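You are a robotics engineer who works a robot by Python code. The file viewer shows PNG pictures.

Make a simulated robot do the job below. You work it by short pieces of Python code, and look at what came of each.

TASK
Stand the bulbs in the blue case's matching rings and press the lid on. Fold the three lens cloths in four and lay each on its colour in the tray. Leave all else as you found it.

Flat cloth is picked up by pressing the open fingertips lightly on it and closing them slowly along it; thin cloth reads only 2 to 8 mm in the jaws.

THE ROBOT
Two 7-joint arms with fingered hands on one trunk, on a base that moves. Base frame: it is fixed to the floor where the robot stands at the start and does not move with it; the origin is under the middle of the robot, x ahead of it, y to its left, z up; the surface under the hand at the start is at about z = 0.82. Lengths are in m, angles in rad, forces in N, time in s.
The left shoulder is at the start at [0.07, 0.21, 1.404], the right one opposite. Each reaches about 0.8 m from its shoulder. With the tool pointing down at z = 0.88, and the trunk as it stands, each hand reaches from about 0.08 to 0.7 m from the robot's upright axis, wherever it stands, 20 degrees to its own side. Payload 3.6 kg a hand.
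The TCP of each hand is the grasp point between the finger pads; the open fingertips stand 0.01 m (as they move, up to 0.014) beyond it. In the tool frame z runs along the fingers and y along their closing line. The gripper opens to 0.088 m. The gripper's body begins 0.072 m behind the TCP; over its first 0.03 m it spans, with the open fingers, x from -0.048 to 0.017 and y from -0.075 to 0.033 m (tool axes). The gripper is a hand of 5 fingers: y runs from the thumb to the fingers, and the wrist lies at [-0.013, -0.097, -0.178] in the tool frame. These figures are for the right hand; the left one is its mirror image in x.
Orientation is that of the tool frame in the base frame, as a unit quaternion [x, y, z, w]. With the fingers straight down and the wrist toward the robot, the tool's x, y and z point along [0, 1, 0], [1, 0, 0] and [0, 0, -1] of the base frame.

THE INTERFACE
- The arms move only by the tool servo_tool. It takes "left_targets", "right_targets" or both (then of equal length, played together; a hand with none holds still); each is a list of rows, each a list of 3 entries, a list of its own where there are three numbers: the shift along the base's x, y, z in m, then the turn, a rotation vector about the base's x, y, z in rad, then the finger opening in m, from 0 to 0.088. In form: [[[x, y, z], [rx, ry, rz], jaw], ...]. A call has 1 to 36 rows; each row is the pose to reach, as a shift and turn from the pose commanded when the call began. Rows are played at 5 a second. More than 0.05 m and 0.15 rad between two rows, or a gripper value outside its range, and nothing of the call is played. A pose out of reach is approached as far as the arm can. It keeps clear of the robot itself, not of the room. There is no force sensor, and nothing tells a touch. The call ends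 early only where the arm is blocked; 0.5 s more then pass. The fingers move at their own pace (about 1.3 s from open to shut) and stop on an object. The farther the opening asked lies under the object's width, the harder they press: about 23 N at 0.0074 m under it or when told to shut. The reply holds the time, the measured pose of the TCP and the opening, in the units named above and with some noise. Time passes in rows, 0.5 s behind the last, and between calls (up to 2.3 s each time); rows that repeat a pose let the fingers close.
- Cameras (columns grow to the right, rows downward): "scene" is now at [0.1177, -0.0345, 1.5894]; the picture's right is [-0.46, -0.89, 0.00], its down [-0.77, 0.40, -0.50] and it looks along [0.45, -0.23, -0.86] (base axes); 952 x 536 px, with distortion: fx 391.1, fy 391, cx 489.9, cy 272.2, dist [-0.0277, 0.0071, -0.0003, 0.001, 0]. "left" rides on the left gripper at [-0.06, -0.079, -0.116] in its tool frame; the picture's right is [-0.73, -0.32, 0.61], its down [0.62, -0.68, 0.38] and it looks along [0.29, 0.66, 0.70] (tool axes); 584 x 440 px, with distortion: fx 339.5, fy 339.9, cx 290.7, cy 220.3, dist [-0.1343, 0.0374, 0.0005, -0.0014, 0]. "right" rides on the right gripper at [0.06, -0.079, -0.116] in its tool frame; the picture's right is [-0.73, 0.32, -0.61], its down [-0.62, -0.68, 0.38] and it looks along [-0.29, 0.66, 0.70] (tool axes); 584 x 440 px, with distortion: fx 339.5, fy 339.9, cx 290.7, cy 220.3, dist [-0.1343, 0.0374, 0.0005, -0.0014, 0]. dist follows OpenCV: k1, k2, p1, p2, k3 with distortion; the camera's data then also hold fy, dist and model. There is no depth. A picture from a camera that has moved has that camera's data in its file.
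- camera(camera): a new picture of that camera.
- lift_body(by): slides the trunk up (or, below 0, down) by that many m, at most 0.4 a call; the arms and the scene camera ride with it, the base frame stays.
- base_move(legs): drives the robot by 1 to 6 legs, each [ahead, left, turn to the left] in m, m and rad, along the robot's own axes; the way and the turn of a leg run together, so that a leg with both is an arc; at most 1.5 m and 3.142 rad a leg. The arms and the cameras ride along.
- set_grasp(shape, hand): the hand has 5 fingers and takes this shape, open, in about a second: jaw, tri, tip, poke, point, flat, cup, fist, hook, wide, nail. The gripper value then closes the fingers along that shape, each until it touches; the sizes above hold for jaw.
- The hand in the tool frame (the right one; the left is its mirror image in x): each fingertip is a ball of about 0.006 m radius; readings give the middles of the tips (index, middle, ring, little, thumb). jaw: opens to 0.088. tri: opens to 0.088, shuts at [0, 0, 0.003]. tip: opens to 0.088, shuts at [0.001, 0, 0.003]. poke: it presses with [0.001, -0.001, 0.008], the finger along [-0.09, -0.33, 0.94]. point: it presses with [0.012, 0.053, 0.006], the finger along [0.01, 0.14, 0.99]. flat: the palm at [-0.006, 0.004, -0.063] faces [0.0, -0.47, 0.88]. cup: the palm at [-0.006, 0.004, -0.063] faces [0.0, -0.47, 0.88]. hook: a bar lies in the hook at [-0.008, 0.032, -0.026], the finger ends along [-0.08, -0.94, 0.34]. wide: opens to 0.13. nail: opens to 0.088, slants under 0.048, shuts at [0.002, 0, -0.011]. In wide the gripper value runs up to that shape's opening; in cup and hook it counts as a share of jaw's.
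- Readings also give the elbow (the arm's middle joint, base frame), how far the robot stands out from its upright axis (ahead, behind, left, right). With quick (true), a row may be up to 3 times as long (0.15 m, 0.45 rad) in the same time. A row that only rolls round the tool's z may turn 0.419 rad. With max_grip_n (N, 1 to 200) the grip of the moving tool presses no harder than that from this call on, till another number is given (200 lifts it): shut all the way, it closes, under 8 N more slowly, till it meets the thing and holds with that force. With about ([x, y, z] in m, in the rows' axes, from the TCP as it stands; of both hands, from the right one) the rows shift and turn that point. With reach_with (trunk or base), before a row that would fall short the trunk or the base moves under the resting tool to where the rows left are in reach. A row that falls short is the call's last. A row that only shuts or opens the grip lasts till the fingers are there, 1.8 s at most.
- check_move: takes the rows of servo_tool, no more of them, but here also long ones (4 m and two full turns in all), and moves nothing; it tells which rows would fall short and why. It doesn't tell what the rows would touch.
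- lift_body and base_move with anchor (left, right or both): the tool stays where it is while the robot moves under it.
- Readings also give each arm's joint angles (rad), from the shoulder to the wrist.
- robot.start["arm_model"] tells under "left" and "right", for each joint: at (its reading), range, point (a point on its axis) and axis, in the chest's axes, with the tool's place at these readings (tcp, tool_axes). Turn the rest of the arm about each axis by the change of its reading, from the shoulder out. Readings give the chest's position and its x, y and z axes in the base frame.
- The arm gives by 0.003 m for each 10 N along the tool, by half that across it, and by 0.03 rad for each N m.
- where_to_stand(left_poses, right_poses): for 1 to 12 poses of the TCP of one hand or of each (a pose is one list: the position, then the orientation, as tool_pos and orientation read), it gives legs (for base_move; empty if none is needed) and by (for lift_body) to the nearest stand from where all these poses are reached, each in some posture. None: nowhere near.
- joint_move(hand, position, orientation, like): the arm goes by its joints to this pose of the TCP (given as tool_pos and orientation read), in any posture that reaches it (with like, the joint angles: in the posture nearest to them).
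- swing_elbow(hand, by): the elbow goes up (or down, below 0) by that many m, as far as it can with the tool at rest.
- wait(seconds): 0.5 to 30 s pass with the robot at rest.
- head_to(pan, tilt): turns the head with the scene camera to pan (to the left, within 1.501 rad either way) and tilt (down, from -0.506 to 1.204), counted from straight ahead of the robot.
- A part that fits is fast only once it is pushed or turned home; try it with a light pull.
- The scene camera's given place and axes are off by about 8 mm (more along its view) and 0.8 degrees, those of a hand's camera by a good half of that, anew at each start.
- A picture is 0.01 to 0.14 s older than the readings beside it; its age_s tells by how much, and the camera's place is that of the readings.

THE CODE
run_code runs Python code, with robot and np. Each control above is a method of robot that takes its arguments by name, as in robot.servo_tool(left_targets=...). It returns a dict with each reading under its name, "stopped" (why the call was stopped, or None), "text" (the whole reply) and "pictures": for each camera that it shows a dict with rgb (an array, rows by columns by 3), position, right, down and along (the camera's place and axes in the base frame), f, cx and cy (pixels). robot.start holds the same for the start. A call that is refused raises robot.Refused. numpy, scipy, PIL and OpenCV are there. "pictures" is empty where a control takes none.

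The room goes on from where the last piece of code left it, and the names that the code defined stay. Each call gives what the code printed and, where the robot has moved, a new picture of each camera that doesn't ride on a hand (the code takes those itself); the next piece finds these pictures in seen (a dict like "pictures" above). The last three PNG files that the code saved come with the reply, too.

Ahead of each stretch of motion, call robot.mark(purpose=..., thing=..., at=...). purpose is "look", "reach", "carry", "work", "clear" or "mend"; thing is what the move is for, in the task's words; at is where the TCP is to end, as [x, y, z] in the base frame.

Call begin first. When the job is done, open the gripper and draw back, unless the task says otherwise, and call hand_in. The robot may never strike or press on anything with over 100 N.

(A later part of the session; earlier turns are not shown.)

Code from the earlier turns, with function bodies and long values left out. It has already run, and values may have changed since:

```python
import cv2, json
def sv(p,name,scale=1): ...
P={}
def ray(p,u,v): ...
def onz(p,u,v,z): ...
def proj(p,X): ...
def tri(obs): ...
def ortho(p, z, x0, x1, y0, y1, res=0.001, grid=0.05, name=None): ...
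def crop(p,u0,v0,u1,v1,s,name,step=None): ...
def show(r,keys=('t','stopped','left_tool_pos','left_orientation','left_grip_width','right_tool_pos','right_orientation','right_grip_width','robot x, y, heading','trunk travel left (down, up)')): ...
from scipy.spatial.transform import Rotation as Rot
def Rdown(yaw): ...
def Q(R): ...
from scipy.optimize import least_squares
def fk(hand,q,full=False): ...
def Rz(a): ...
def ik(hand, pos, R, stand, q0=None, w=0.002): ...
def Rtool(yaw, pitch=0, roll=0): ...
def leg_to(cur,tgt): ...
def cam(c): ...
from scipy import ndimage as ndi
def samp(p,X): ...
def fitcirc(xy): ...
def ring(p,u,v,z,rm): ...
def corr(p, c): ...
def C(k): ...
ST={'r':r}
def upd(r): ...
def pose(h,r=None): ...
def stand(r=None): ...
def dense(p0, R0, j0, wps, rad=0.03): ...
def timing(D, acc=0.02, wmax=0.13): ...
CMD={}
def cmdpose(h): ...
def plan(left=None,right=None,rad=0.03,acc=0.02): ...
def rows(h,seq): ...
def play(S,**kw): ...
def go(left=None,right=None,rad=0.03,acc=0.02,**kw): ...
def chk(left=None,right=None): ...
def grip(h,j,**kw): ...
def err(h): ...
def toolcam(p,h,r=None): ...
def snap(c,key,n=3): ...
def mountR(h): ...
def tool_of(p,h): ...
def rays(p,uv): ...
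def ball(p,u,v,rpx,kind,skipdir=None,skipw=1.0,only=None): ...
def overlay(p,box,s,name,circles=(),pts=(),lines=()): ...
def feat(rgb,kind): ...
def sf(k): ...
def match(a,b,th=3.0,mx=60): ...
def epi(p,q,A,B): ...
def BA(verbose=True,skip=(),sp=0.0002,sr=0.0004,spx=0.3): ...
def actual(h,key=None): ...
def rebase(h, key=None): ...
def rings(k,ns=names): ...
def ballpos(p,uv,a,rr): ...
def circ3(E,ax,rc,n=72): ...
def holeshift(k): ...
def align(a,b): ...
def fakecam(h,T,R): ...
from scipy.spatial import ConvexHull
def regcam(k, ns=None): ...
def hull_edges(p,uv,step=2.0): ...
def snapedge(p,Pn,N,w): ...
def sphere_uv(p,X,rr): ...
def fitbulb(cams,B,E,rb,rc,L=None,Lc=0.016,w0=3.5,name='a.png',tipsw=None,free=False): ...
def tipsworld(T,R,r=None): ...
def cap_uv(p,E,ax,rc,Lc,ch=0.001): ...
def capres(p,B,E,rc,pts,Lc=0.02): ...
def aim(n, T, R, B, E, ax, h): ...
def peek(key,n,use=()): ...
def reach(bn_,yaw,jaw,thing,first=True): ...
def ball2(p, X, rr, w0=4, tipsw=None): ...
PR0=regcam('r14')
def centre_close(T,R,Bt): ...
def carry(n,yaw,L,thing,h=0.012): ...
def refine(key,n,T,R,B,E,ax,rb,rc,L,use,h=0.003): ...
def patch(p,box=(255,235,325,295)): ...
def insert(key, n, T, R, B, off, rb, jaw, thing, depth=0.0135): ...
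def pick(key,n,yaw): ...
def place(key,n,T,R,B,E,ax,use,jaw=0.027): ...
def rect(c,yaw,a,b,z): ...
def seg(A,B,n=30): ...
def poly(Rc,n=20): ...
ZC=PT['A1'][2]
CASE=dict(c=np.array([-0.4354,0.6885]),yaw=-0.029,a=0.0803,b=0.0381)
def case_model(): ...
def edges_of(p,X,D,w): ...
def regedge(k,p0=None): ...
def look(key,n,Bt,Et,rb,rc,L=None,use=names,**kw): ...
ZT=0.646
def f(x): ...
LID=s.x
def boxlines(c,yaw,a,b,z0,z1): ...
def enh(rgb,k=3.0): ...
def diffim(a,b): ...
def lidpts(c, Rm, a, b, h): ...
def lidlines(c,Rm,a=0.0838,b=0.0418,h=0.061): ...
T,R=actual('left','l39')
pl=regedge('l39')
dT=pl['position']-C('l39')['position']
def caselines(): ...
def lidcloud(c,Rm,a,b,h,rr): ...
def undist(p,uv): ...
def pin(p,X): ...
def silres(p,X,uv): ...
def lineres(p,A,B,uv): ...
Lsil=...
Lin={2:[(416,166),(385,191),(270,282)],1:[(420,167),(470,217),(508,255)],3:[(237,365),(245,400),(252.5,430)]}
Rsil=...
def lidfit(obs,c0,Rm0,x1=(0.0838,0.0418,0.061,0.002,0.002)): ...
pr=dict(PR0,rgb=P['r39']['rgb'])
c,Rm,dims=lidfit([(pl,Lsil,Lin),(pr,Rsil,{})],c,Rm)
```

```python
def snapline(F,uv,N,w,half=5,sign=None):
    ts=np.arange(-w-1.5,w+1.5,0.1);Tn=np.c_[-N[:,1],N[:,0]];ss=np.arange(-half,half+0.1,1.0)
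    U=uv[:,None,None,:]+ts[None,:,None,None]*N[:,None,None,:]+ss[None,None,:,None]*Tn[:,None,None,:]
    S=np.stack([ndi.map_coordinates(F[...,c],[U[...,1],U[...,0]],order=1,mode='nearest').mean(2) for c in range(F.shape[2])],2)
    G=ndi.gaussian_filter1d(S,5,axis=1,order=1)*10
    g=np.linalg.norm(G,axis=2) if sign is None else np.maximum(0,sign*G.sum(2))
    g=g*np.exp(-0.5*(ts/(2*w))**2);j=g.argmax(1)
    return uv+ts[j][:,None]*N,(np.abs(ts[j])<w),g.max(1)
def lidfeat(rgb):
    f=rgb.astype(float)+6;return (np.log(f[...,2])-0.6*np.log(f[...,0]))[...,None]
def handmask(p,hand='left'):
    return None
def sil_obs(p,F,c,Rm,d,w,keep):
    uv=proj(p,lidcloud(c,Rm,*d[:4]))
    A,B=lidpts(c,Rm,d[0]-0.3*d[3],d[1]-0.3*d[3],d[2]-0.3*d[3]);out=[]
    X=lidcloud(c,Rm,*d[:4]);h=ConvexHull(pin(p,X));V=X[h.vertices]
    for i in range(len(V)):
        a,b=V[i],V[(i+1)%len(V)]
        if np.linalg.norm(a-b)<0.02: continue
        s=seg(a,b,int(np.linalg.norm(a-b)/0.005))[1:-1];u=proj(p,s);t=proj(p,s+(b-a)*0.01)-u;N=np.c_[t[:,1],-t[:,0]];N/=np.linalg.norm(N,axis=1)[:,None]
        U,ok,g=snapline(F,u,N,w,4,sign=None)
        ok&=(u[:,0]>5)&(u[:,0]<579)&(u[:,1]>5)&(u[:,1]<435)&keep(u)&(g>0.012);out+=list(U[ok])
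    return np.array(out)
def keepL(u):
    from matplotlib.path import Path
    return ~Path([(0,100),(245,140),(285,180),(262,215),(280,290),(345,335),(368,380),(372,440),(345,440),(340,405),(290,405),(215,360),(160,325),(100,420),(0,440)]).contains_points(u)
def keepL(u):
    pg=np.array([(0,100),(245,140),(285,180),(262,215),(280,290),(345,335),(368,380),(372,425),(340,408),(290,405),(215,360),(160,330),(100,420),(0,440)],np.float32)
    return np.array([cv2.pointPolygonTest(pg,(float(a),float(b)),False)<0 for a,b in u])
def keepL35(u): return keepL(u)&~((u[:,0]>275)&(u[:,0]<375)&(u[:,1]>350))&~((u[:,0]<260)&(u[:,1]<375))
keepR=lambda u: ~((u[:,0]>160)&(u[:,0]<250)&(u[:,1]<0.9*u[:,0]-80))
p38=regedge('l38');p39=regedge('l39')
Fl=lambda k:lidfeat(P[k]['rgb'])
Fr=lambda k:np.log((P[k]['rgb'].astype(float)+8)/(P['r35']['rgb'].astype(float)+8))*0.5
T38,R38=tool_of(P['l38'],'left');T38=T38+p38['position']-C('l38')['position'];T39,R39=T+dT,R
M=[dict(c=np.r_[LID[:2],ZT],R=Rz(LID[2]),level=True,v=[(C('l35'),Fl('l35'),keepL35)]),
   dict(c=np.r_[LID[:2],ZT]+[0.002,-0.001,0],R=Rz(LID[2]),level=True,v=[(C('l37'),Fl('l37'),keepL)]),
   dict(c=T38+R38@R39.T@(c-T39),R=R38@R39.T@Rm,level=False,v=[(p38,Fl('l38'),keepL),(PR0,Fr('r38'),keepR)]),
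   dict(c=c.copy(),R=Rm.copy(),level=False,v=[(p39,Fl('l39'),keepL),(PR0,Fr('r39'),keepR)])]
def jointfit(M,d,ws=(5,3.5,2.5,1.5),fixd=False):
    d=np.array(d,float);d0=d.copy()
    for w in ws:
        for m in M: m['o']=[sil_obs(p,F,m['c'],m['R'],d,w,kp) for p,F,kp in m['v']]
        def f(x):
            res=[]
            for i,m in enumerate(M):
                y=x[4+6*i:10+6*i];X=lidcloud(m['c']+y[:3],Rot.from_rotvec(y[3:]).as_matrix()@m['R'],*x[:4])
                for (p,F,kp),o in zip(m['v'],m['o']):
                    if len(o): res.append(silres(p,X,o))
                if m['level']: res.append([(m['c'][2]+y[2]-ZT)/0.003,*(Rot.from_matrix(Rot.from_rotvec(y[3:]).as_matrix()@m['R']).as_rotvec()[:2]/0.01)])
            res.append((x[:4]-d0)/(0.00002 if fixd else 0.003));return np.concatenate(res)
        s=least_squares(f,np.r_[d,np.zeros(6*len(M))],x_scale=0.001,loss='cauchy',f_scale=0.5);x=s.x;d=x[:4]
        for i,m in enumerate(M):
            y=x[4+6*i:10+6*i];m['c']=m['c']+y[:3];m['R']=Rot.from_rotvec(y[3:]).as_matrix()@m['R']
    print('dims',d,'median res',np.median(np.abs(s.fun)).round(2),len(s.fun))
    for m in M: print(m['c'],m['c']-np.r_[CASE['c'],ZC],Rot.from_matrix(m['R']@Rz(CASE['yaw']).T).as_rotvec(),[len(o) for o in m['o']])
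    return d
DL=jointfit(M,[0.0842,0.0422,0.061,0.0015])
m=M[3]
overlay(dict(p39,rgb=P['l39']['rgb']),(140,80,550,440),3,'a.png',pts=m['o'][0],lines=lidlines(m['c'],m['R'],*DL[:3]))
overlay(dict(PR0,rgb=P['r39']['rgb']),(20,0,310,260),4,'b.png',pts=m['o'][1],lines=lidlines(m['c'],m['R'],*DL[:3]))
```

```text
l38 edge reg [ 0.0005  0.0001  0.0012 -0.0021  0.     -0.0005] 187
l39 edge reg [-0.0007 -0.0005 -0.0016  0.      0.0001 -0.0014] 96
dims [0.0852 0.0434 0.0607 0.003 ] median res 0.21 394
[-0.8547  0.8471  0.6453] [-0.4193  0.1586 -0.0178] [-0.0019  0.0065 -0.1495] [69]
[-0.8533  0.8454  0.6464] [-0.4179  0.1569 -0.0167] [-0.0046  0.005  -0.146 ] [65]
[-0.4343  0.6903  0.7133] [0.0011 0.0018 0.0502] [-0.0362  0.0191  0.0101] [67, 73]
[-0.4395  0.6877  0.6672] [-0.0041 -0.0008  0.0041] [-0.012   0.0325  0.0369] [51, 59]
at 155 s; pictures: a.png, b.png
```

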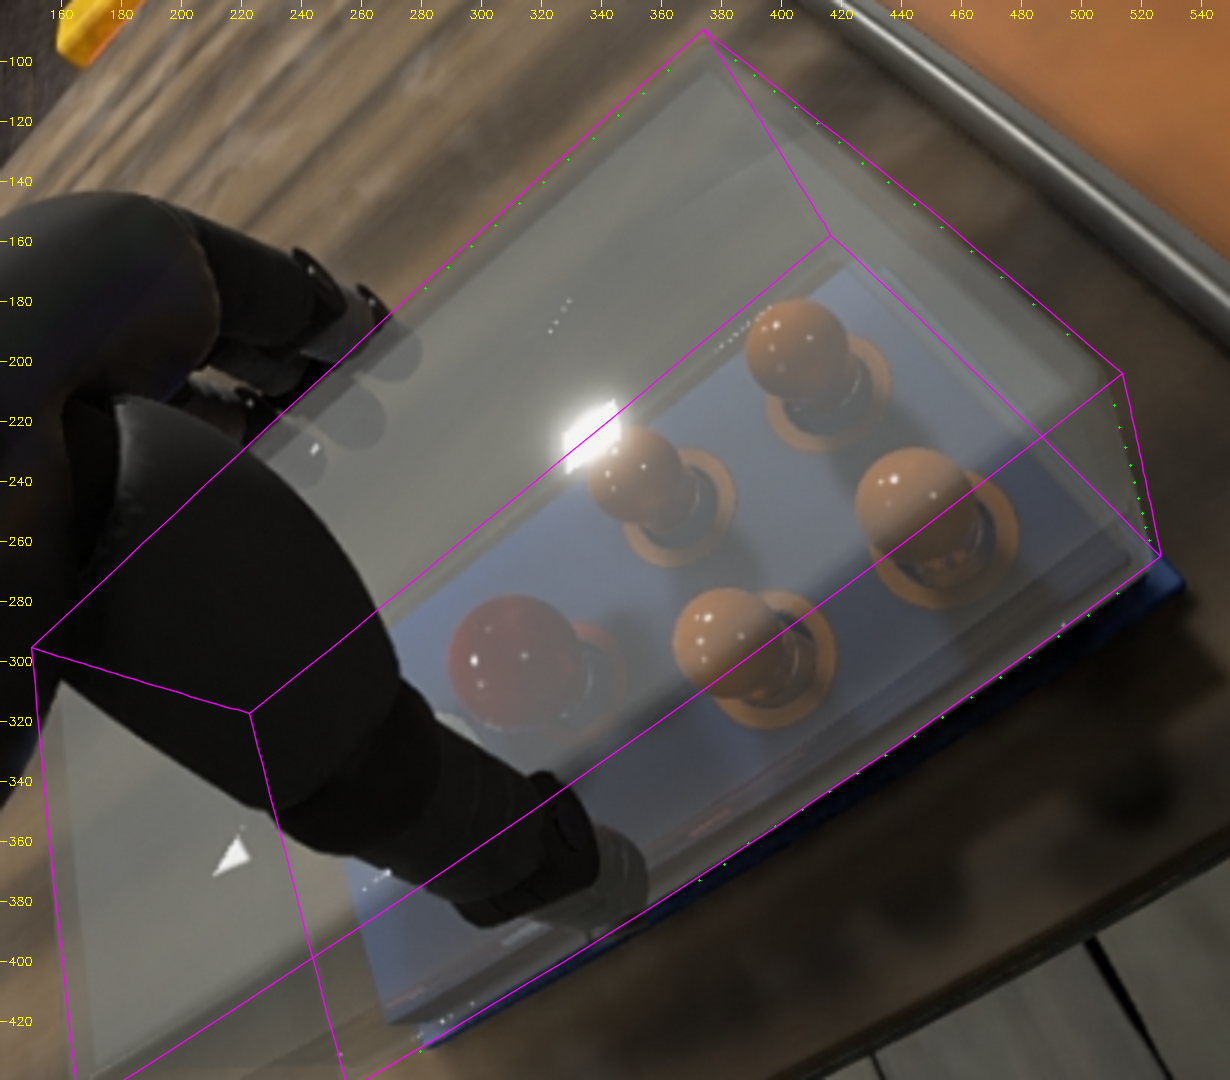

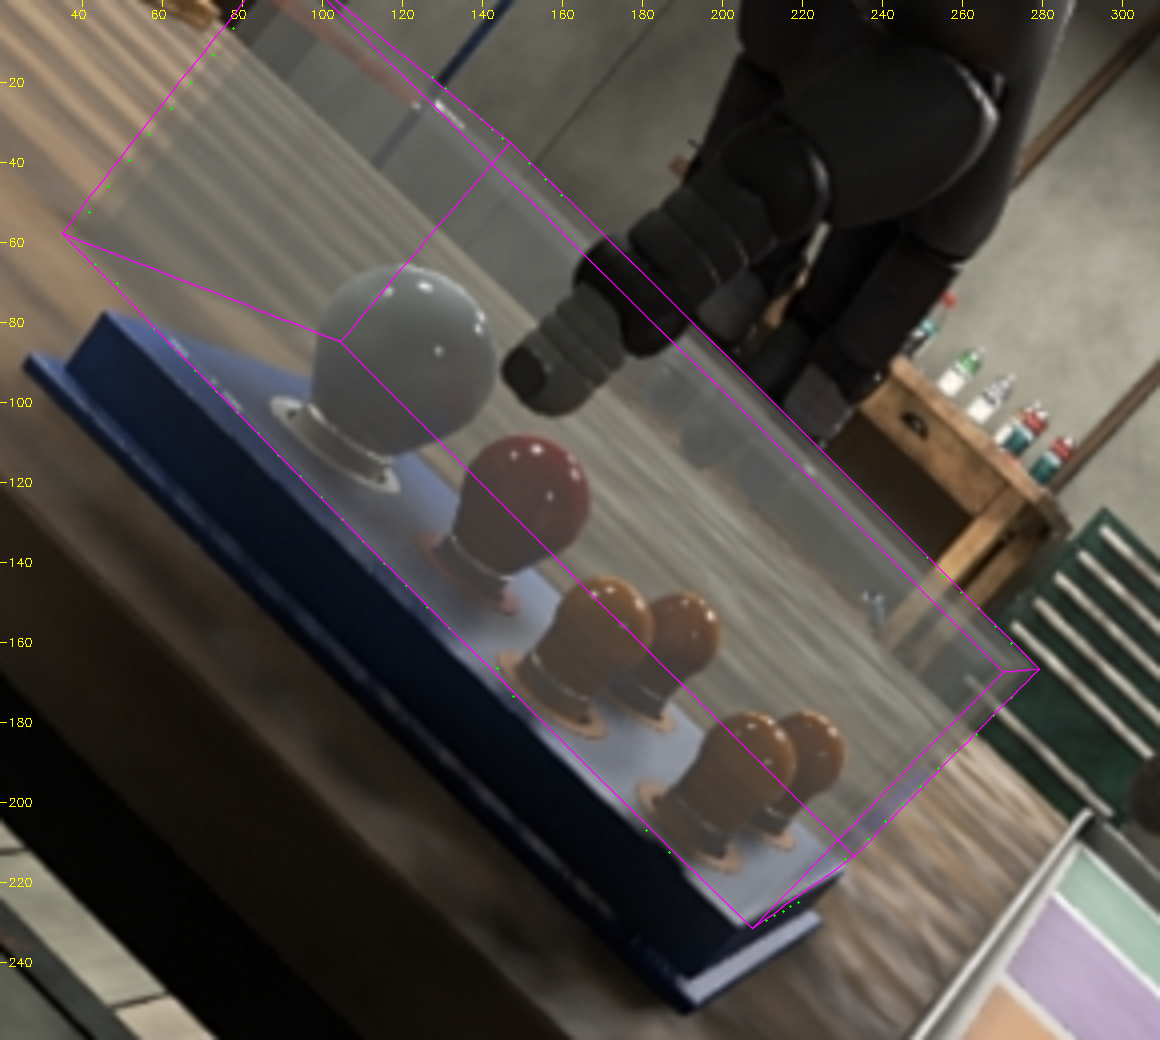

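```python
def lidfit2(obs,c0,Rm0,d,t=0.0025):
    def f(x):
        c=c0+x[:3];Rm=Rot.from_rotvec(x[3:6]).as_matrix()@Rm0;X=lidcloud(c,Rm,*d);A,_=lidpts(c,Rm,d[0]-x[6],d[1]-x[6],d[2]);res=[]
        for p,sil,inn in obs:
            res.append(silres(p,X,sil))
            for i,uv in inn.items(): res.append(lineres(p,A[i],A[i+1],uv))
        res.append([(x[6]-t)/0.002]);return np.concatenate(res)
    s=least_squares(f,np.r_[np.zeros(6),t],x_scale=0.001,loss='soft_l1',f_scale=0.5);x=s.x;print(np.round(s.fun,1))
    c=c0+x[:3];Rm=Rot.from_rotvec(x[3:6]).as_matrix()@Rm0
    print('rim centre - case',c-np.r_[CASE['c'],ZC],'turn',Rot.from_matrix(Rm@Rz(CASE['yaw']).T).as_rotvec(),x[6]);return c,Rm
c,Rm=lidfit2([(p39,Lsil,Lin),(pr,Rsil,{})],c,Rm,DL)
m=M[2];c2=T39+R39@R38.T@(m['c']-T38);Rm2=R39@R38.T@m['R'];print('from 38',c2-np.r_[CASE['c'],ZC],Rot.from_matrix(Rm2@Rz(CASE['yaw']).T).as_rotvec())
c=(c+c2)/2;Rm=Rot.from_matrix([Rm,Rm2]).mean().as_matrix()
ct=R39.T@(c-T39);Rt=R39.T@Rm
def lidaim(T,R,c,Rm,h):
    dR=Rz(CASE['yaw'])@Rm.T;return np.r_[CASE['c'],ZC+h]-dR@(c-T),dR@R
CMD['left']=(T39,R39);tgt,Rn=lidaim(T39,R39,c,Rm,0.0045)
go(left=[(tgt,Rn,0.06,0.006)])
T,R=actual('left','l40');snap('right','r40');err('left');print(T-tgt,ST['r']['left_joint angles'])
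pl=regedge('l40');dT=pl['position']-C('l40')['position'];c=T+dT+R@ct;Rm=R@Rt;print(c-np.r_[CASE['c'],ZC],Rot.from_matrix(Rm@Rz(CASE['yaw']).T).as_rotvec())
crop(enh(P['l40']['rgb']),200,130,560,440,4,'a.png')
overlay(dict(PR0,rgb=P['r40']['rgb']),(20,0,310,260),4,'b.png',lines=lidlines(c,Rm,*DL[:3]));crop(P['r40'],20,0,310,260,4,'c.png')
```

```text
[ 0.3 -0.3  0.1 -0.1 -1.2 -1.  -0.2 -0.1  1.2 -0.   1.1  2.3  3.9  3.4
  2.5 -0.2  0.5  0.8  1.2  1.   0.1  0.   0.1 -0.8  0.3 -0.4 -0.5 -0.2
  0.7  0.6  1.3  1.1  1.1  1.   0.7  0.   0.2  0.4 -0.6 -1.3 -0.8 -0.1
  0.6 -0.2 -2.6 -0.9 -0.2]
rim centre - case [-0.0046 -0.0006  0.004 ] turn [-0.0232  0.0368  0.026 ] 0.0021643316657575097
from 38 [-0.0042 -0.0012  0.0057] [-0.0366  0.0294  0.0181]
left at [-0.4351  0.6858  0.7134] err [-0.0017 -0.0001 -0.0009] [ 0.0036 -0.0008  0.0024] grip 0.0815
[-0.0009  0.0008 -0.0006] [1.18, -0.251, -1.751, 0.754, 0.665, -1.386, 1.895]
l40 edge reg [-0.0007 -0.0001 -0.0012 -0.0016  0.0001 -0.0008] 96
[-0.001   0.0004  0.0052] [ 0.0037 -0.0015  0.0017]
at 156 s; pictures: scene, a.png, b.png, c.png
```

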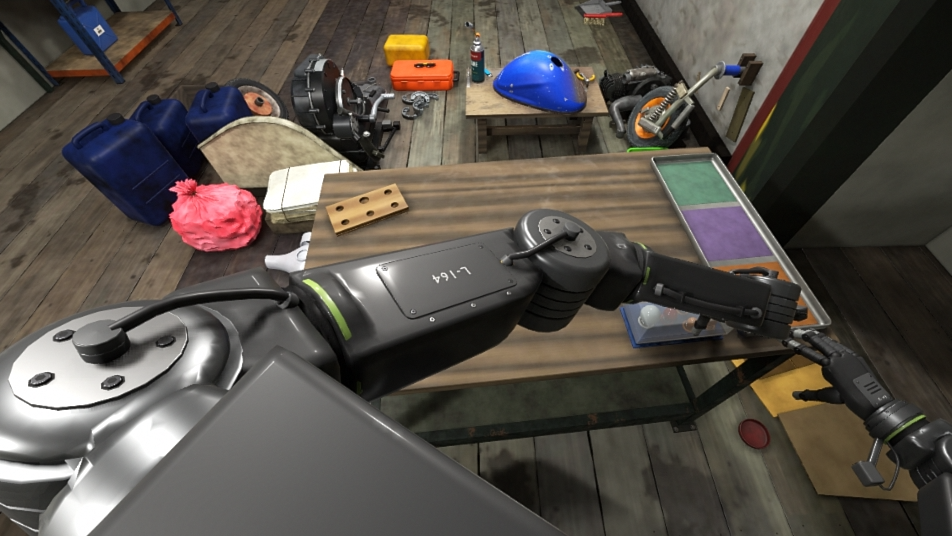

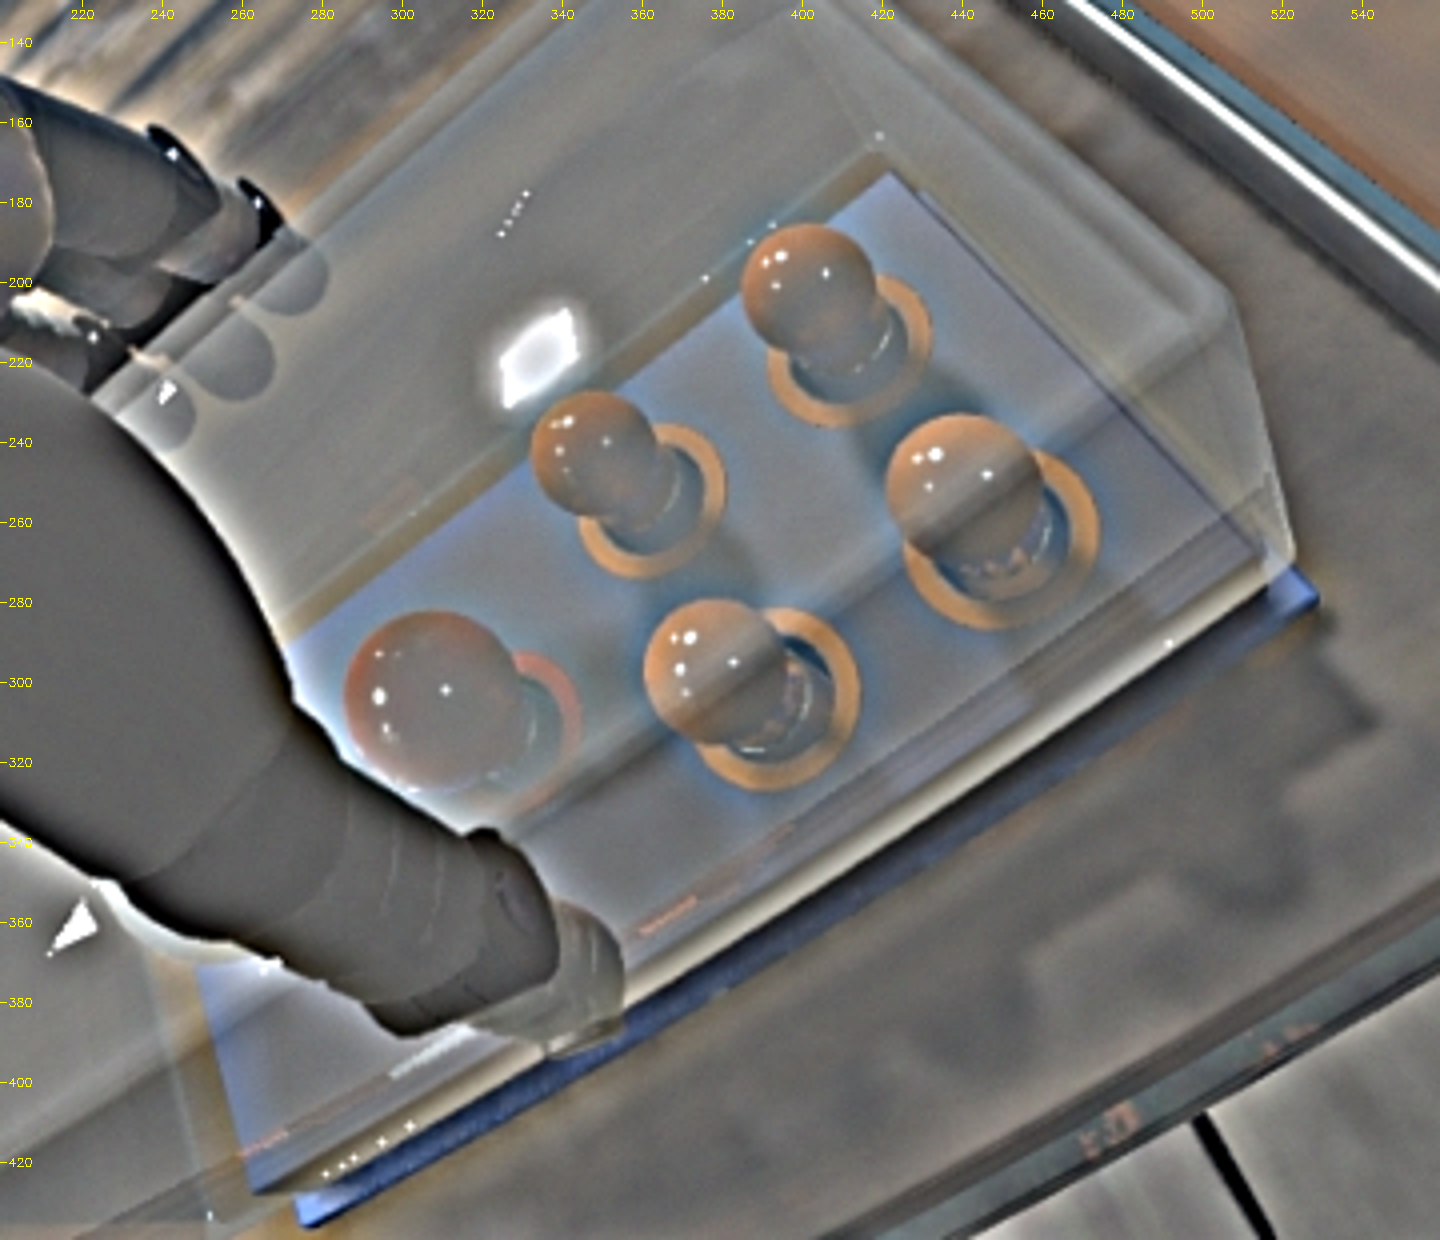

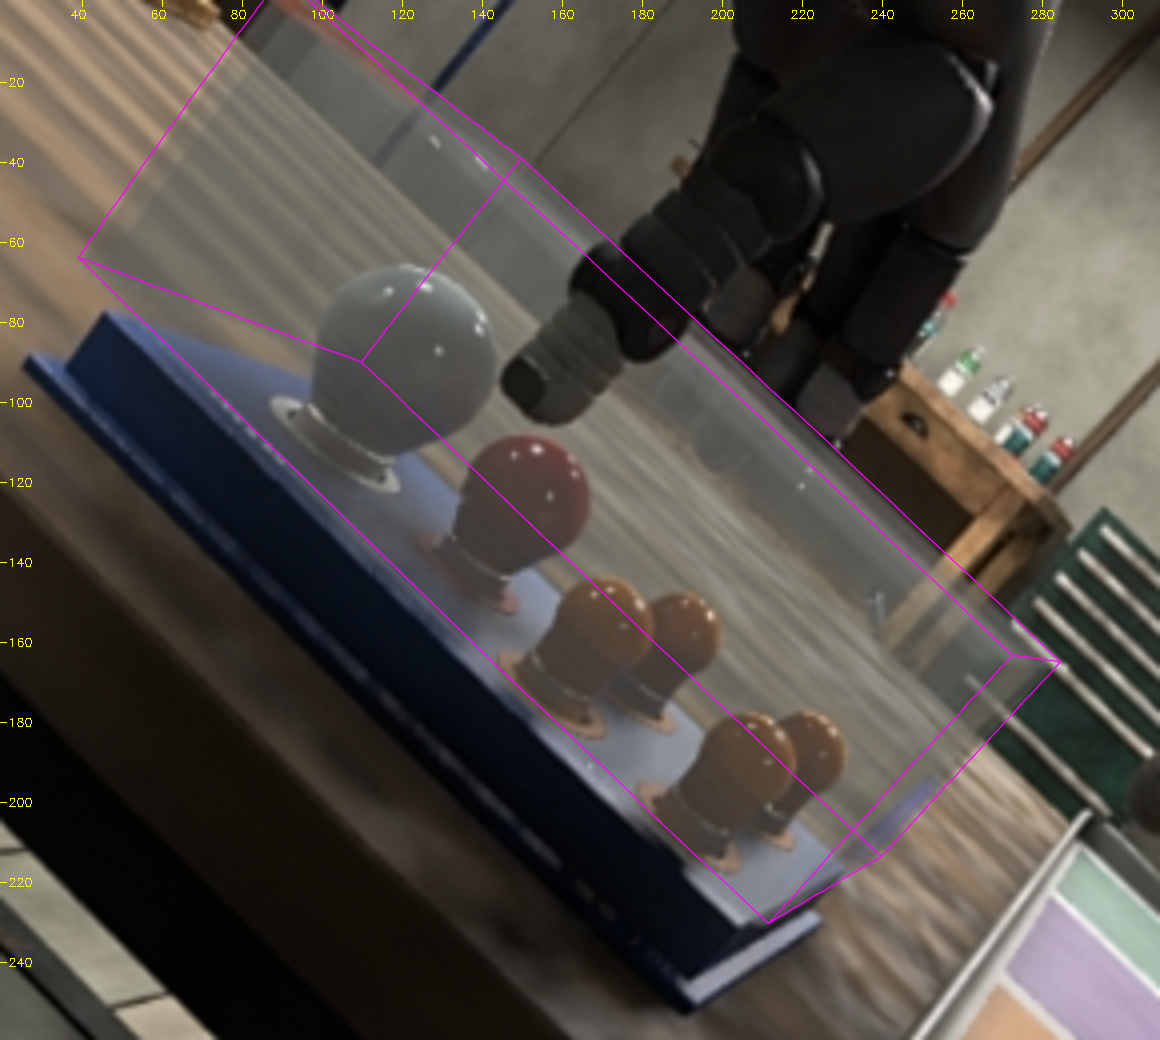

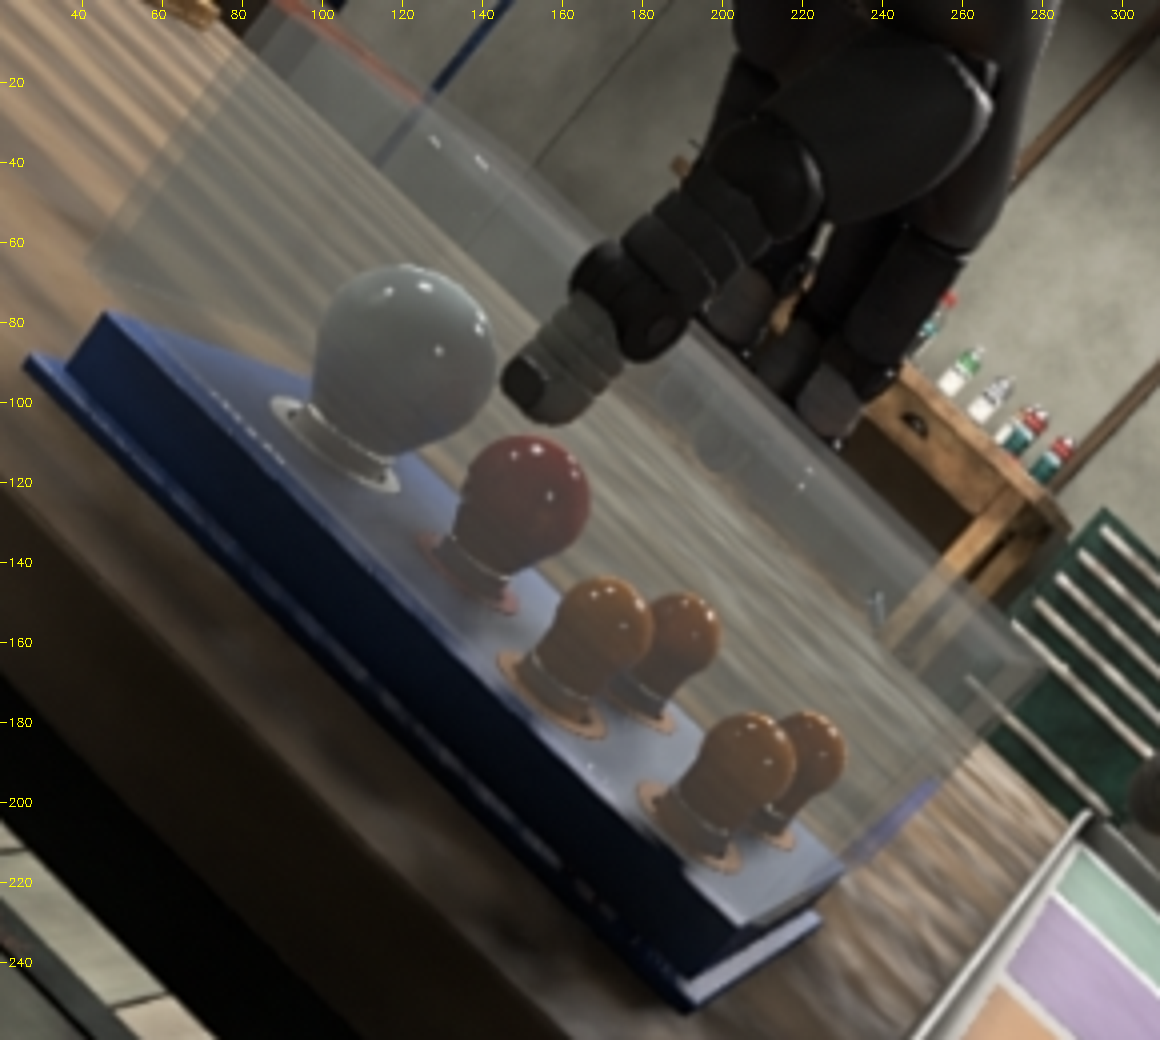

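```python
def incase(X): return Rz(CASE['yaw']).T@(X-np.r_[CASE['c'],ZC])
for h in (0.003,0.0045):
    print(h)
    for nm,uvs in [('far in',[(416,167),(380,196.5),(270,283)]),('left in',[(237,368),(245,401),(252,430)]),('right in',[(421,168.5),(470,218),(512,261)]),('near out',[(520,272.5),(466,310),(400,354.5),(356,381.5),(280,425.5)])]:
        print(' ',nm,[np.round(incase(onz(pl,*uv,ZC+h))[:2]*1000,1).tolist() for uv in uvs])
M=[dict(c=c.copy(),R=Rm.copy(),level=False,v=[(pl,Fl('l40'),lambda u:keepL(u)&~((u[:,1]>265)&(u[:,0]>240))),(PR0,Fr('r40'),keepR)])]
jointfit(M,DL,ws=(3,2,1.5),fixd=True)
crop(enh(P['l40']['rgb'],4),400,150,540,290,8,'a.png')
```

```text
0.003
  far in [[79.9, 41.8], [52.1, 41.5], [-41.2, 42.0]]
  left in [[-86.2, 2.7], [-86.0, -19.5], [-85.9, -37.1]]
  right in [[81.3, 38.5], [81.4, -6.3], [81.7, -36.3]]
  near out [[80.9, -42.6], [51.8, -42.6], [14.0, -43.1], [-12.9, -43.0], [-65.6, -42.8]]
0.0045
  far in [[79.7, 40.6], [52.2, 40.3], [-40.3, 40.8]]
  left in [[-84.9, 1.9], [-84.7, -20.2], [-84.7, -37.6]]
  right in [[81.1, 37.3], [81.2, -7.0], [81.5, -36.8]]
  near out [[80.6, -43.1], [51.8, -43.1], [14.4, -43.6], [-12.3, -43.4], [-64.5, -43.2]]
dims [0.0852 0.0434 0.0607 0.003 ] median res 0.16 105
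[-0.4368  0.6892  0.6674] [-0.0014  0.0007  0.0043] [0.0213 0.0091 0.0154] [34, 67]
at 156 s; pictures: a.png
```

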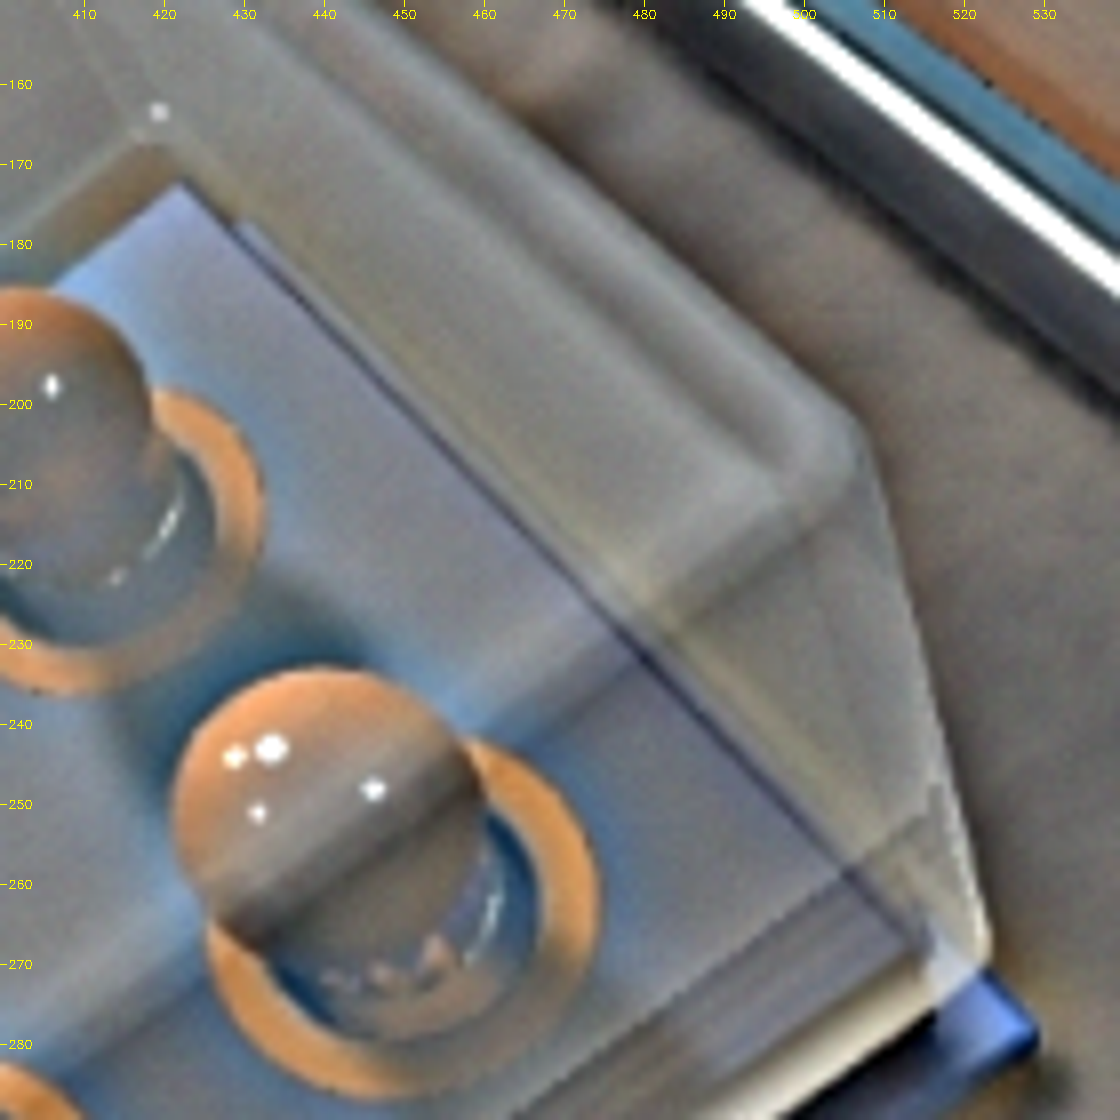

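```python
CMD['left']=(T,R);t2=T+[0.0016,-0.0002,0]
robot.mark(purpose='carry',thing='lid',at=(t2-[0,0,0.016]).tolist())
go(left=[(t2-[0,0,0.001],R,0.06,0.003),(t2-[0,0,0.0155],R,0.06,0.004)],rad=0.001)
T,R=actual('left','l41');snap('right','r41');err('left');print(T-t2)
crop(enh(P['l41']['rgb']),200,130,560,440,3,'a.png');crop(P['r41'],10,0,300,270,4,'b.png')
```

```text
left at [-0.4329  0.6855  0.6984] err [-0.0002 -0.001   0.0002] [ 0.0019 -0.0013 -0.0013] grip 0.0815
[ 0.0015  0.0001 -0.0148]
at 157 s; pictures: scene, a.png, b.png
```

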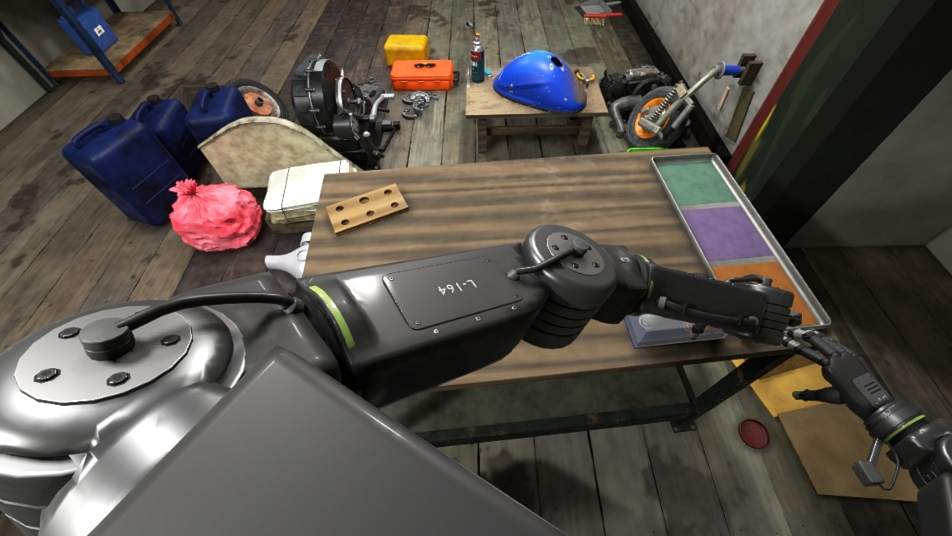

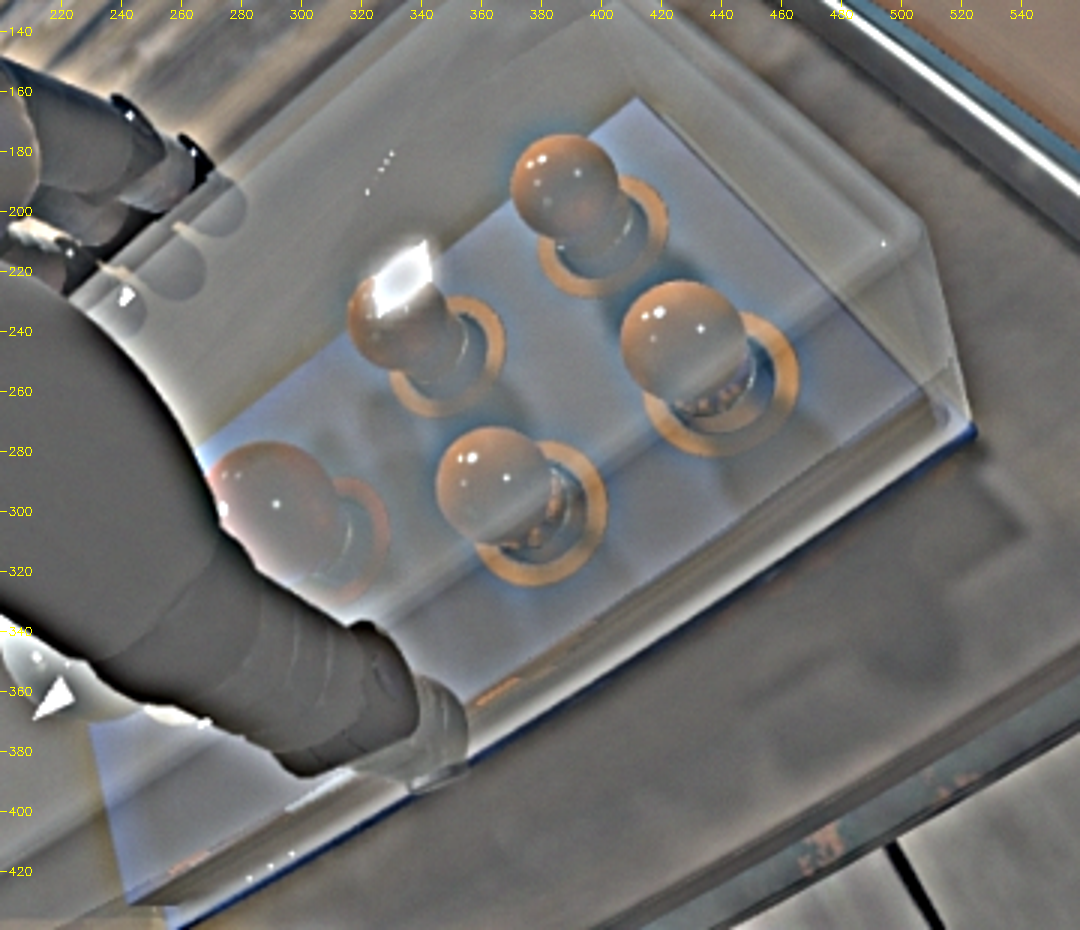

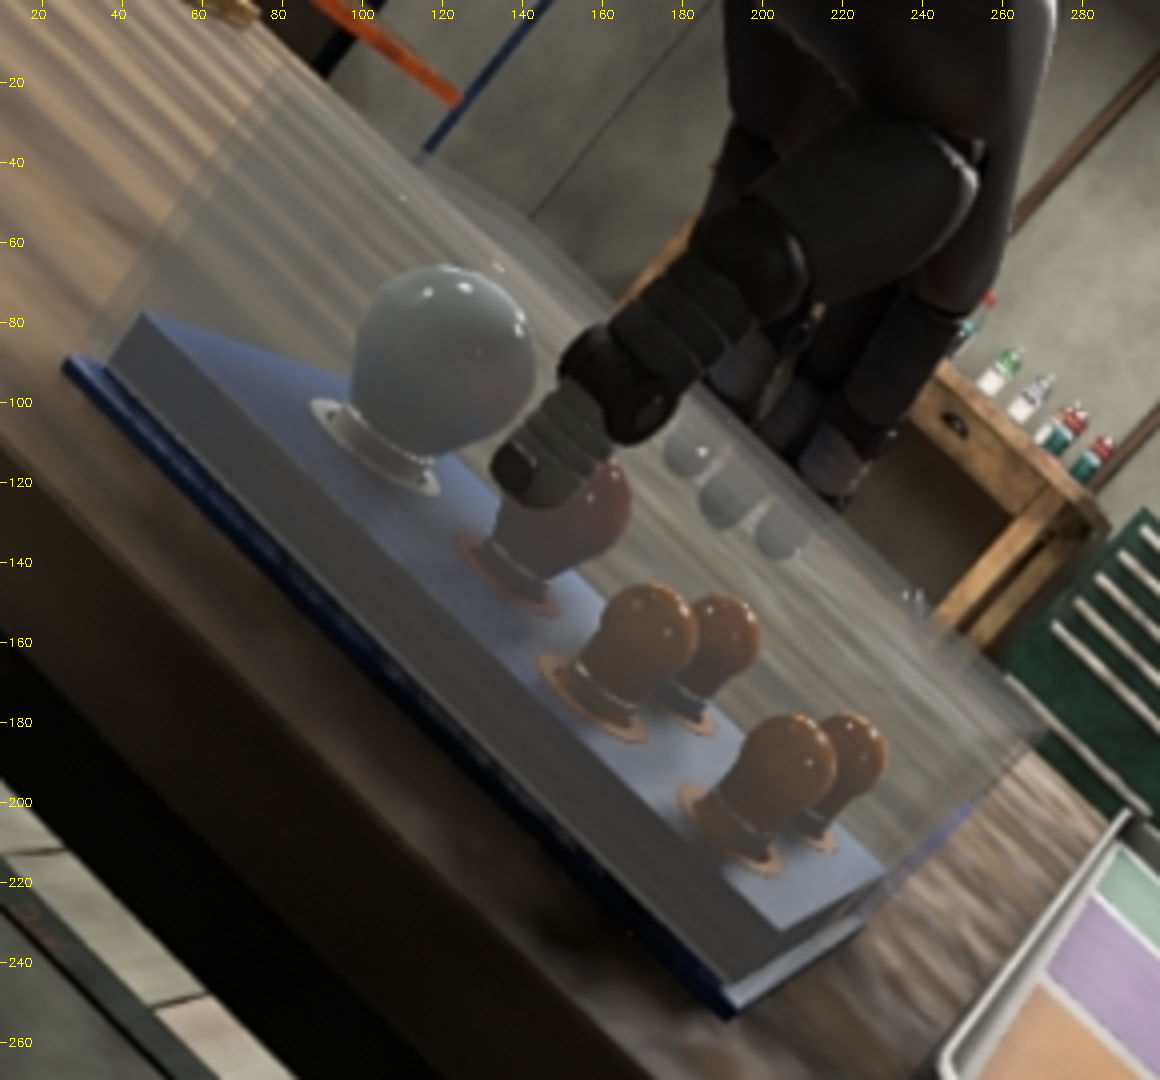

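```python
pc,Rc=CMD['left'];pc=pc-[0.0007,0,0];base_p=pc.copy()
robot.mark(purpose='work',thing='lid',at=(pc-[0,0,0.004]).tolist())
play({'left':[(pc-[0,0,d],Rc,0.06) for d in (0.002,0.004,0.006,0.008,0.010,0.012)]},max_grip_n=23)
T,R=actual('left','l42');snap('right','r42');err('left');print(T-pc,ST['r']['left_fingertips'])
crop(enh(P['l42']['rgb']),200,130,560,440,3,'a.png');crop(P['r42'],10,0,300,270,4,'b.png')
```

```text
left at [-0.4323  0.6859  0.6948] err [ 0.0011 -0.0006  0.0086] [ 0.0079 -0.0034 -0.0013] grip 0.0811
[ 0.0024 -0.0005 -0.0028] [[-0.005, 0.0532, 0.0015], [0.009, 0.0497, 0.0028], [0.0234, 0.049, 0.0006], [0.0363, 0.048, -0.0156], [0.0005, -0.0469, 0.0022]]
at 159 s; pictures: scene, a.png, b.png
```

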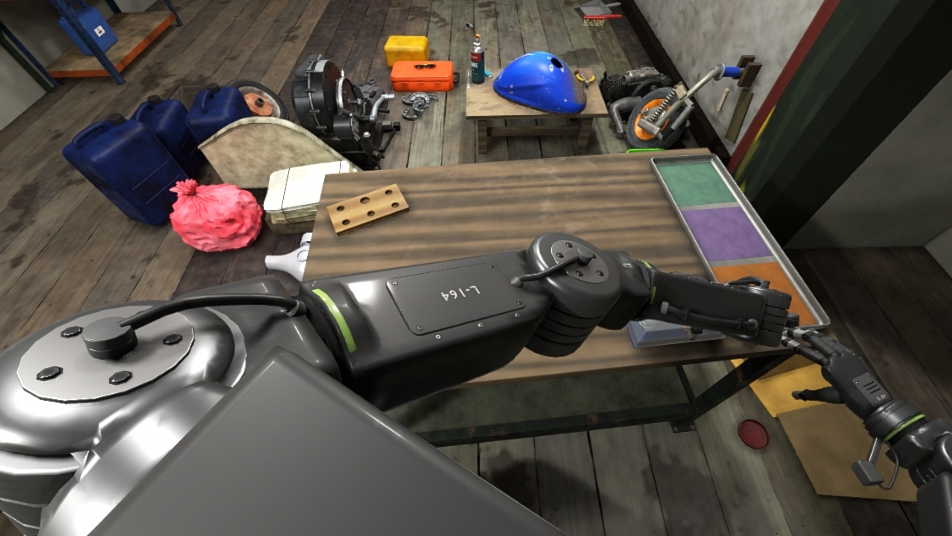

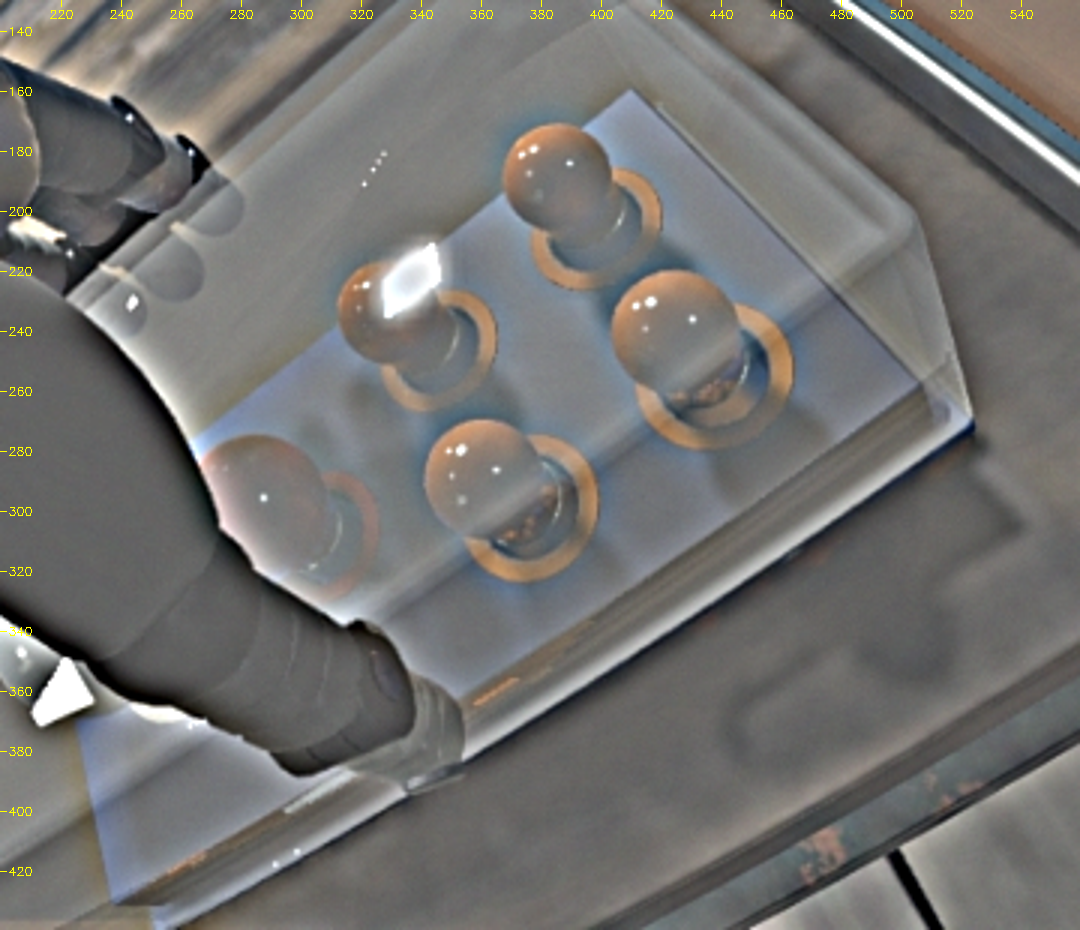

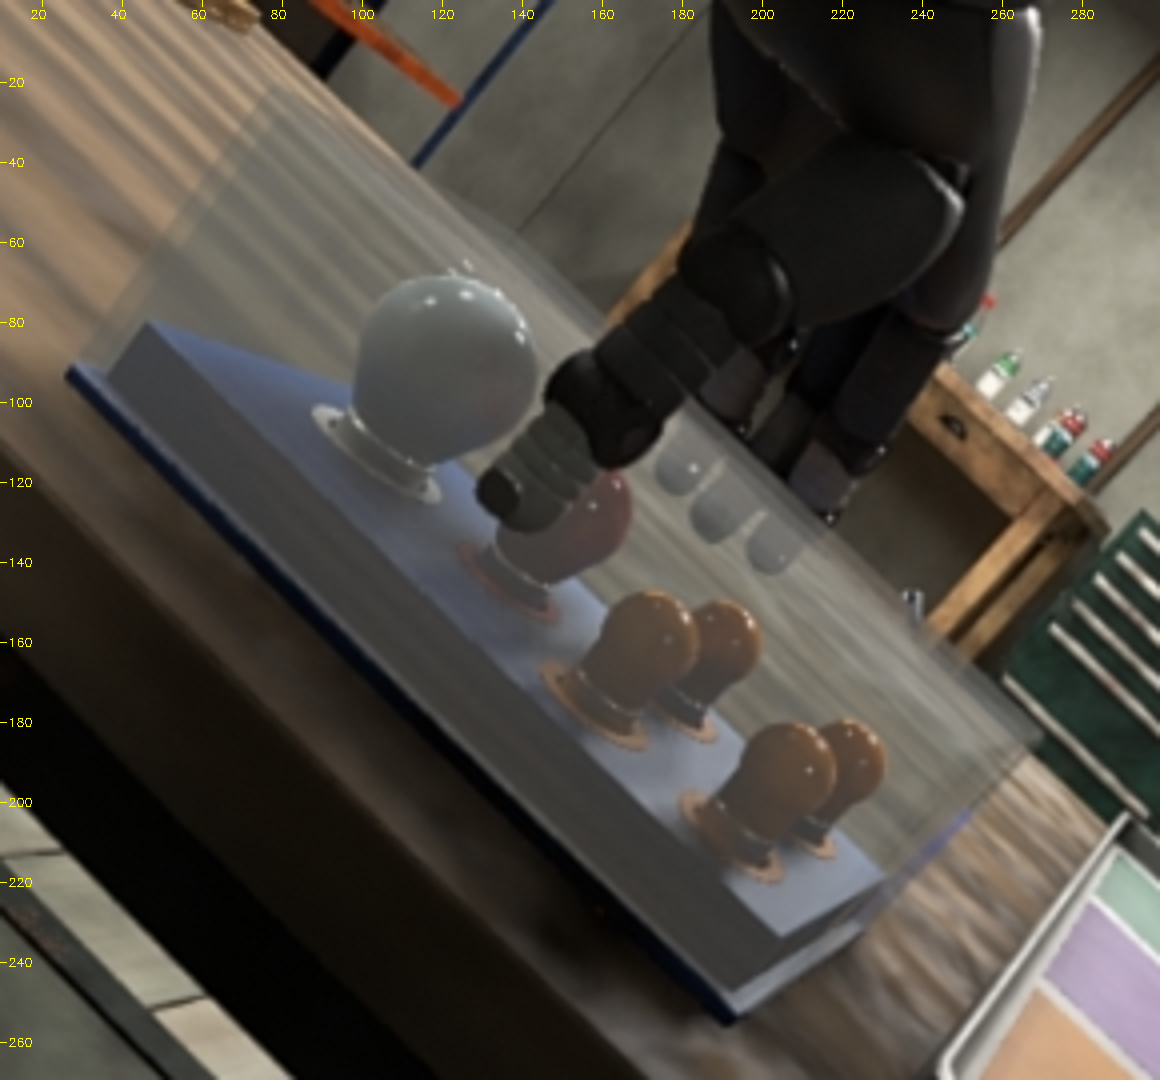

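```python
robot.mark(purpose='work',thing='lid',at=(pc+[0,0,0.004]).tolist())
play({'left':[(pc-[0,0,d],Rc,0.06) for d in (0.008,0.004,0.001,-0.002,-0.004)]})
T,R=actual('left','l43');snap('right','r43');err('left');print(T-pc)
crop(enh(P['l43']['rgb']),200,130,560,440,3,'a.png');crop(P['r43'],10,0,300,270,4,'b.png')
```

```text
left at [-0.4324  0.686   0.7004] err [ 0.001  -0.0005 -0.0018] [ 0.0018 -0.0014  0.0027] grip 0.0829
[-0.0002  0.0008  0.0037]
at 160 s; pictures: scene, a.png, b.png
```

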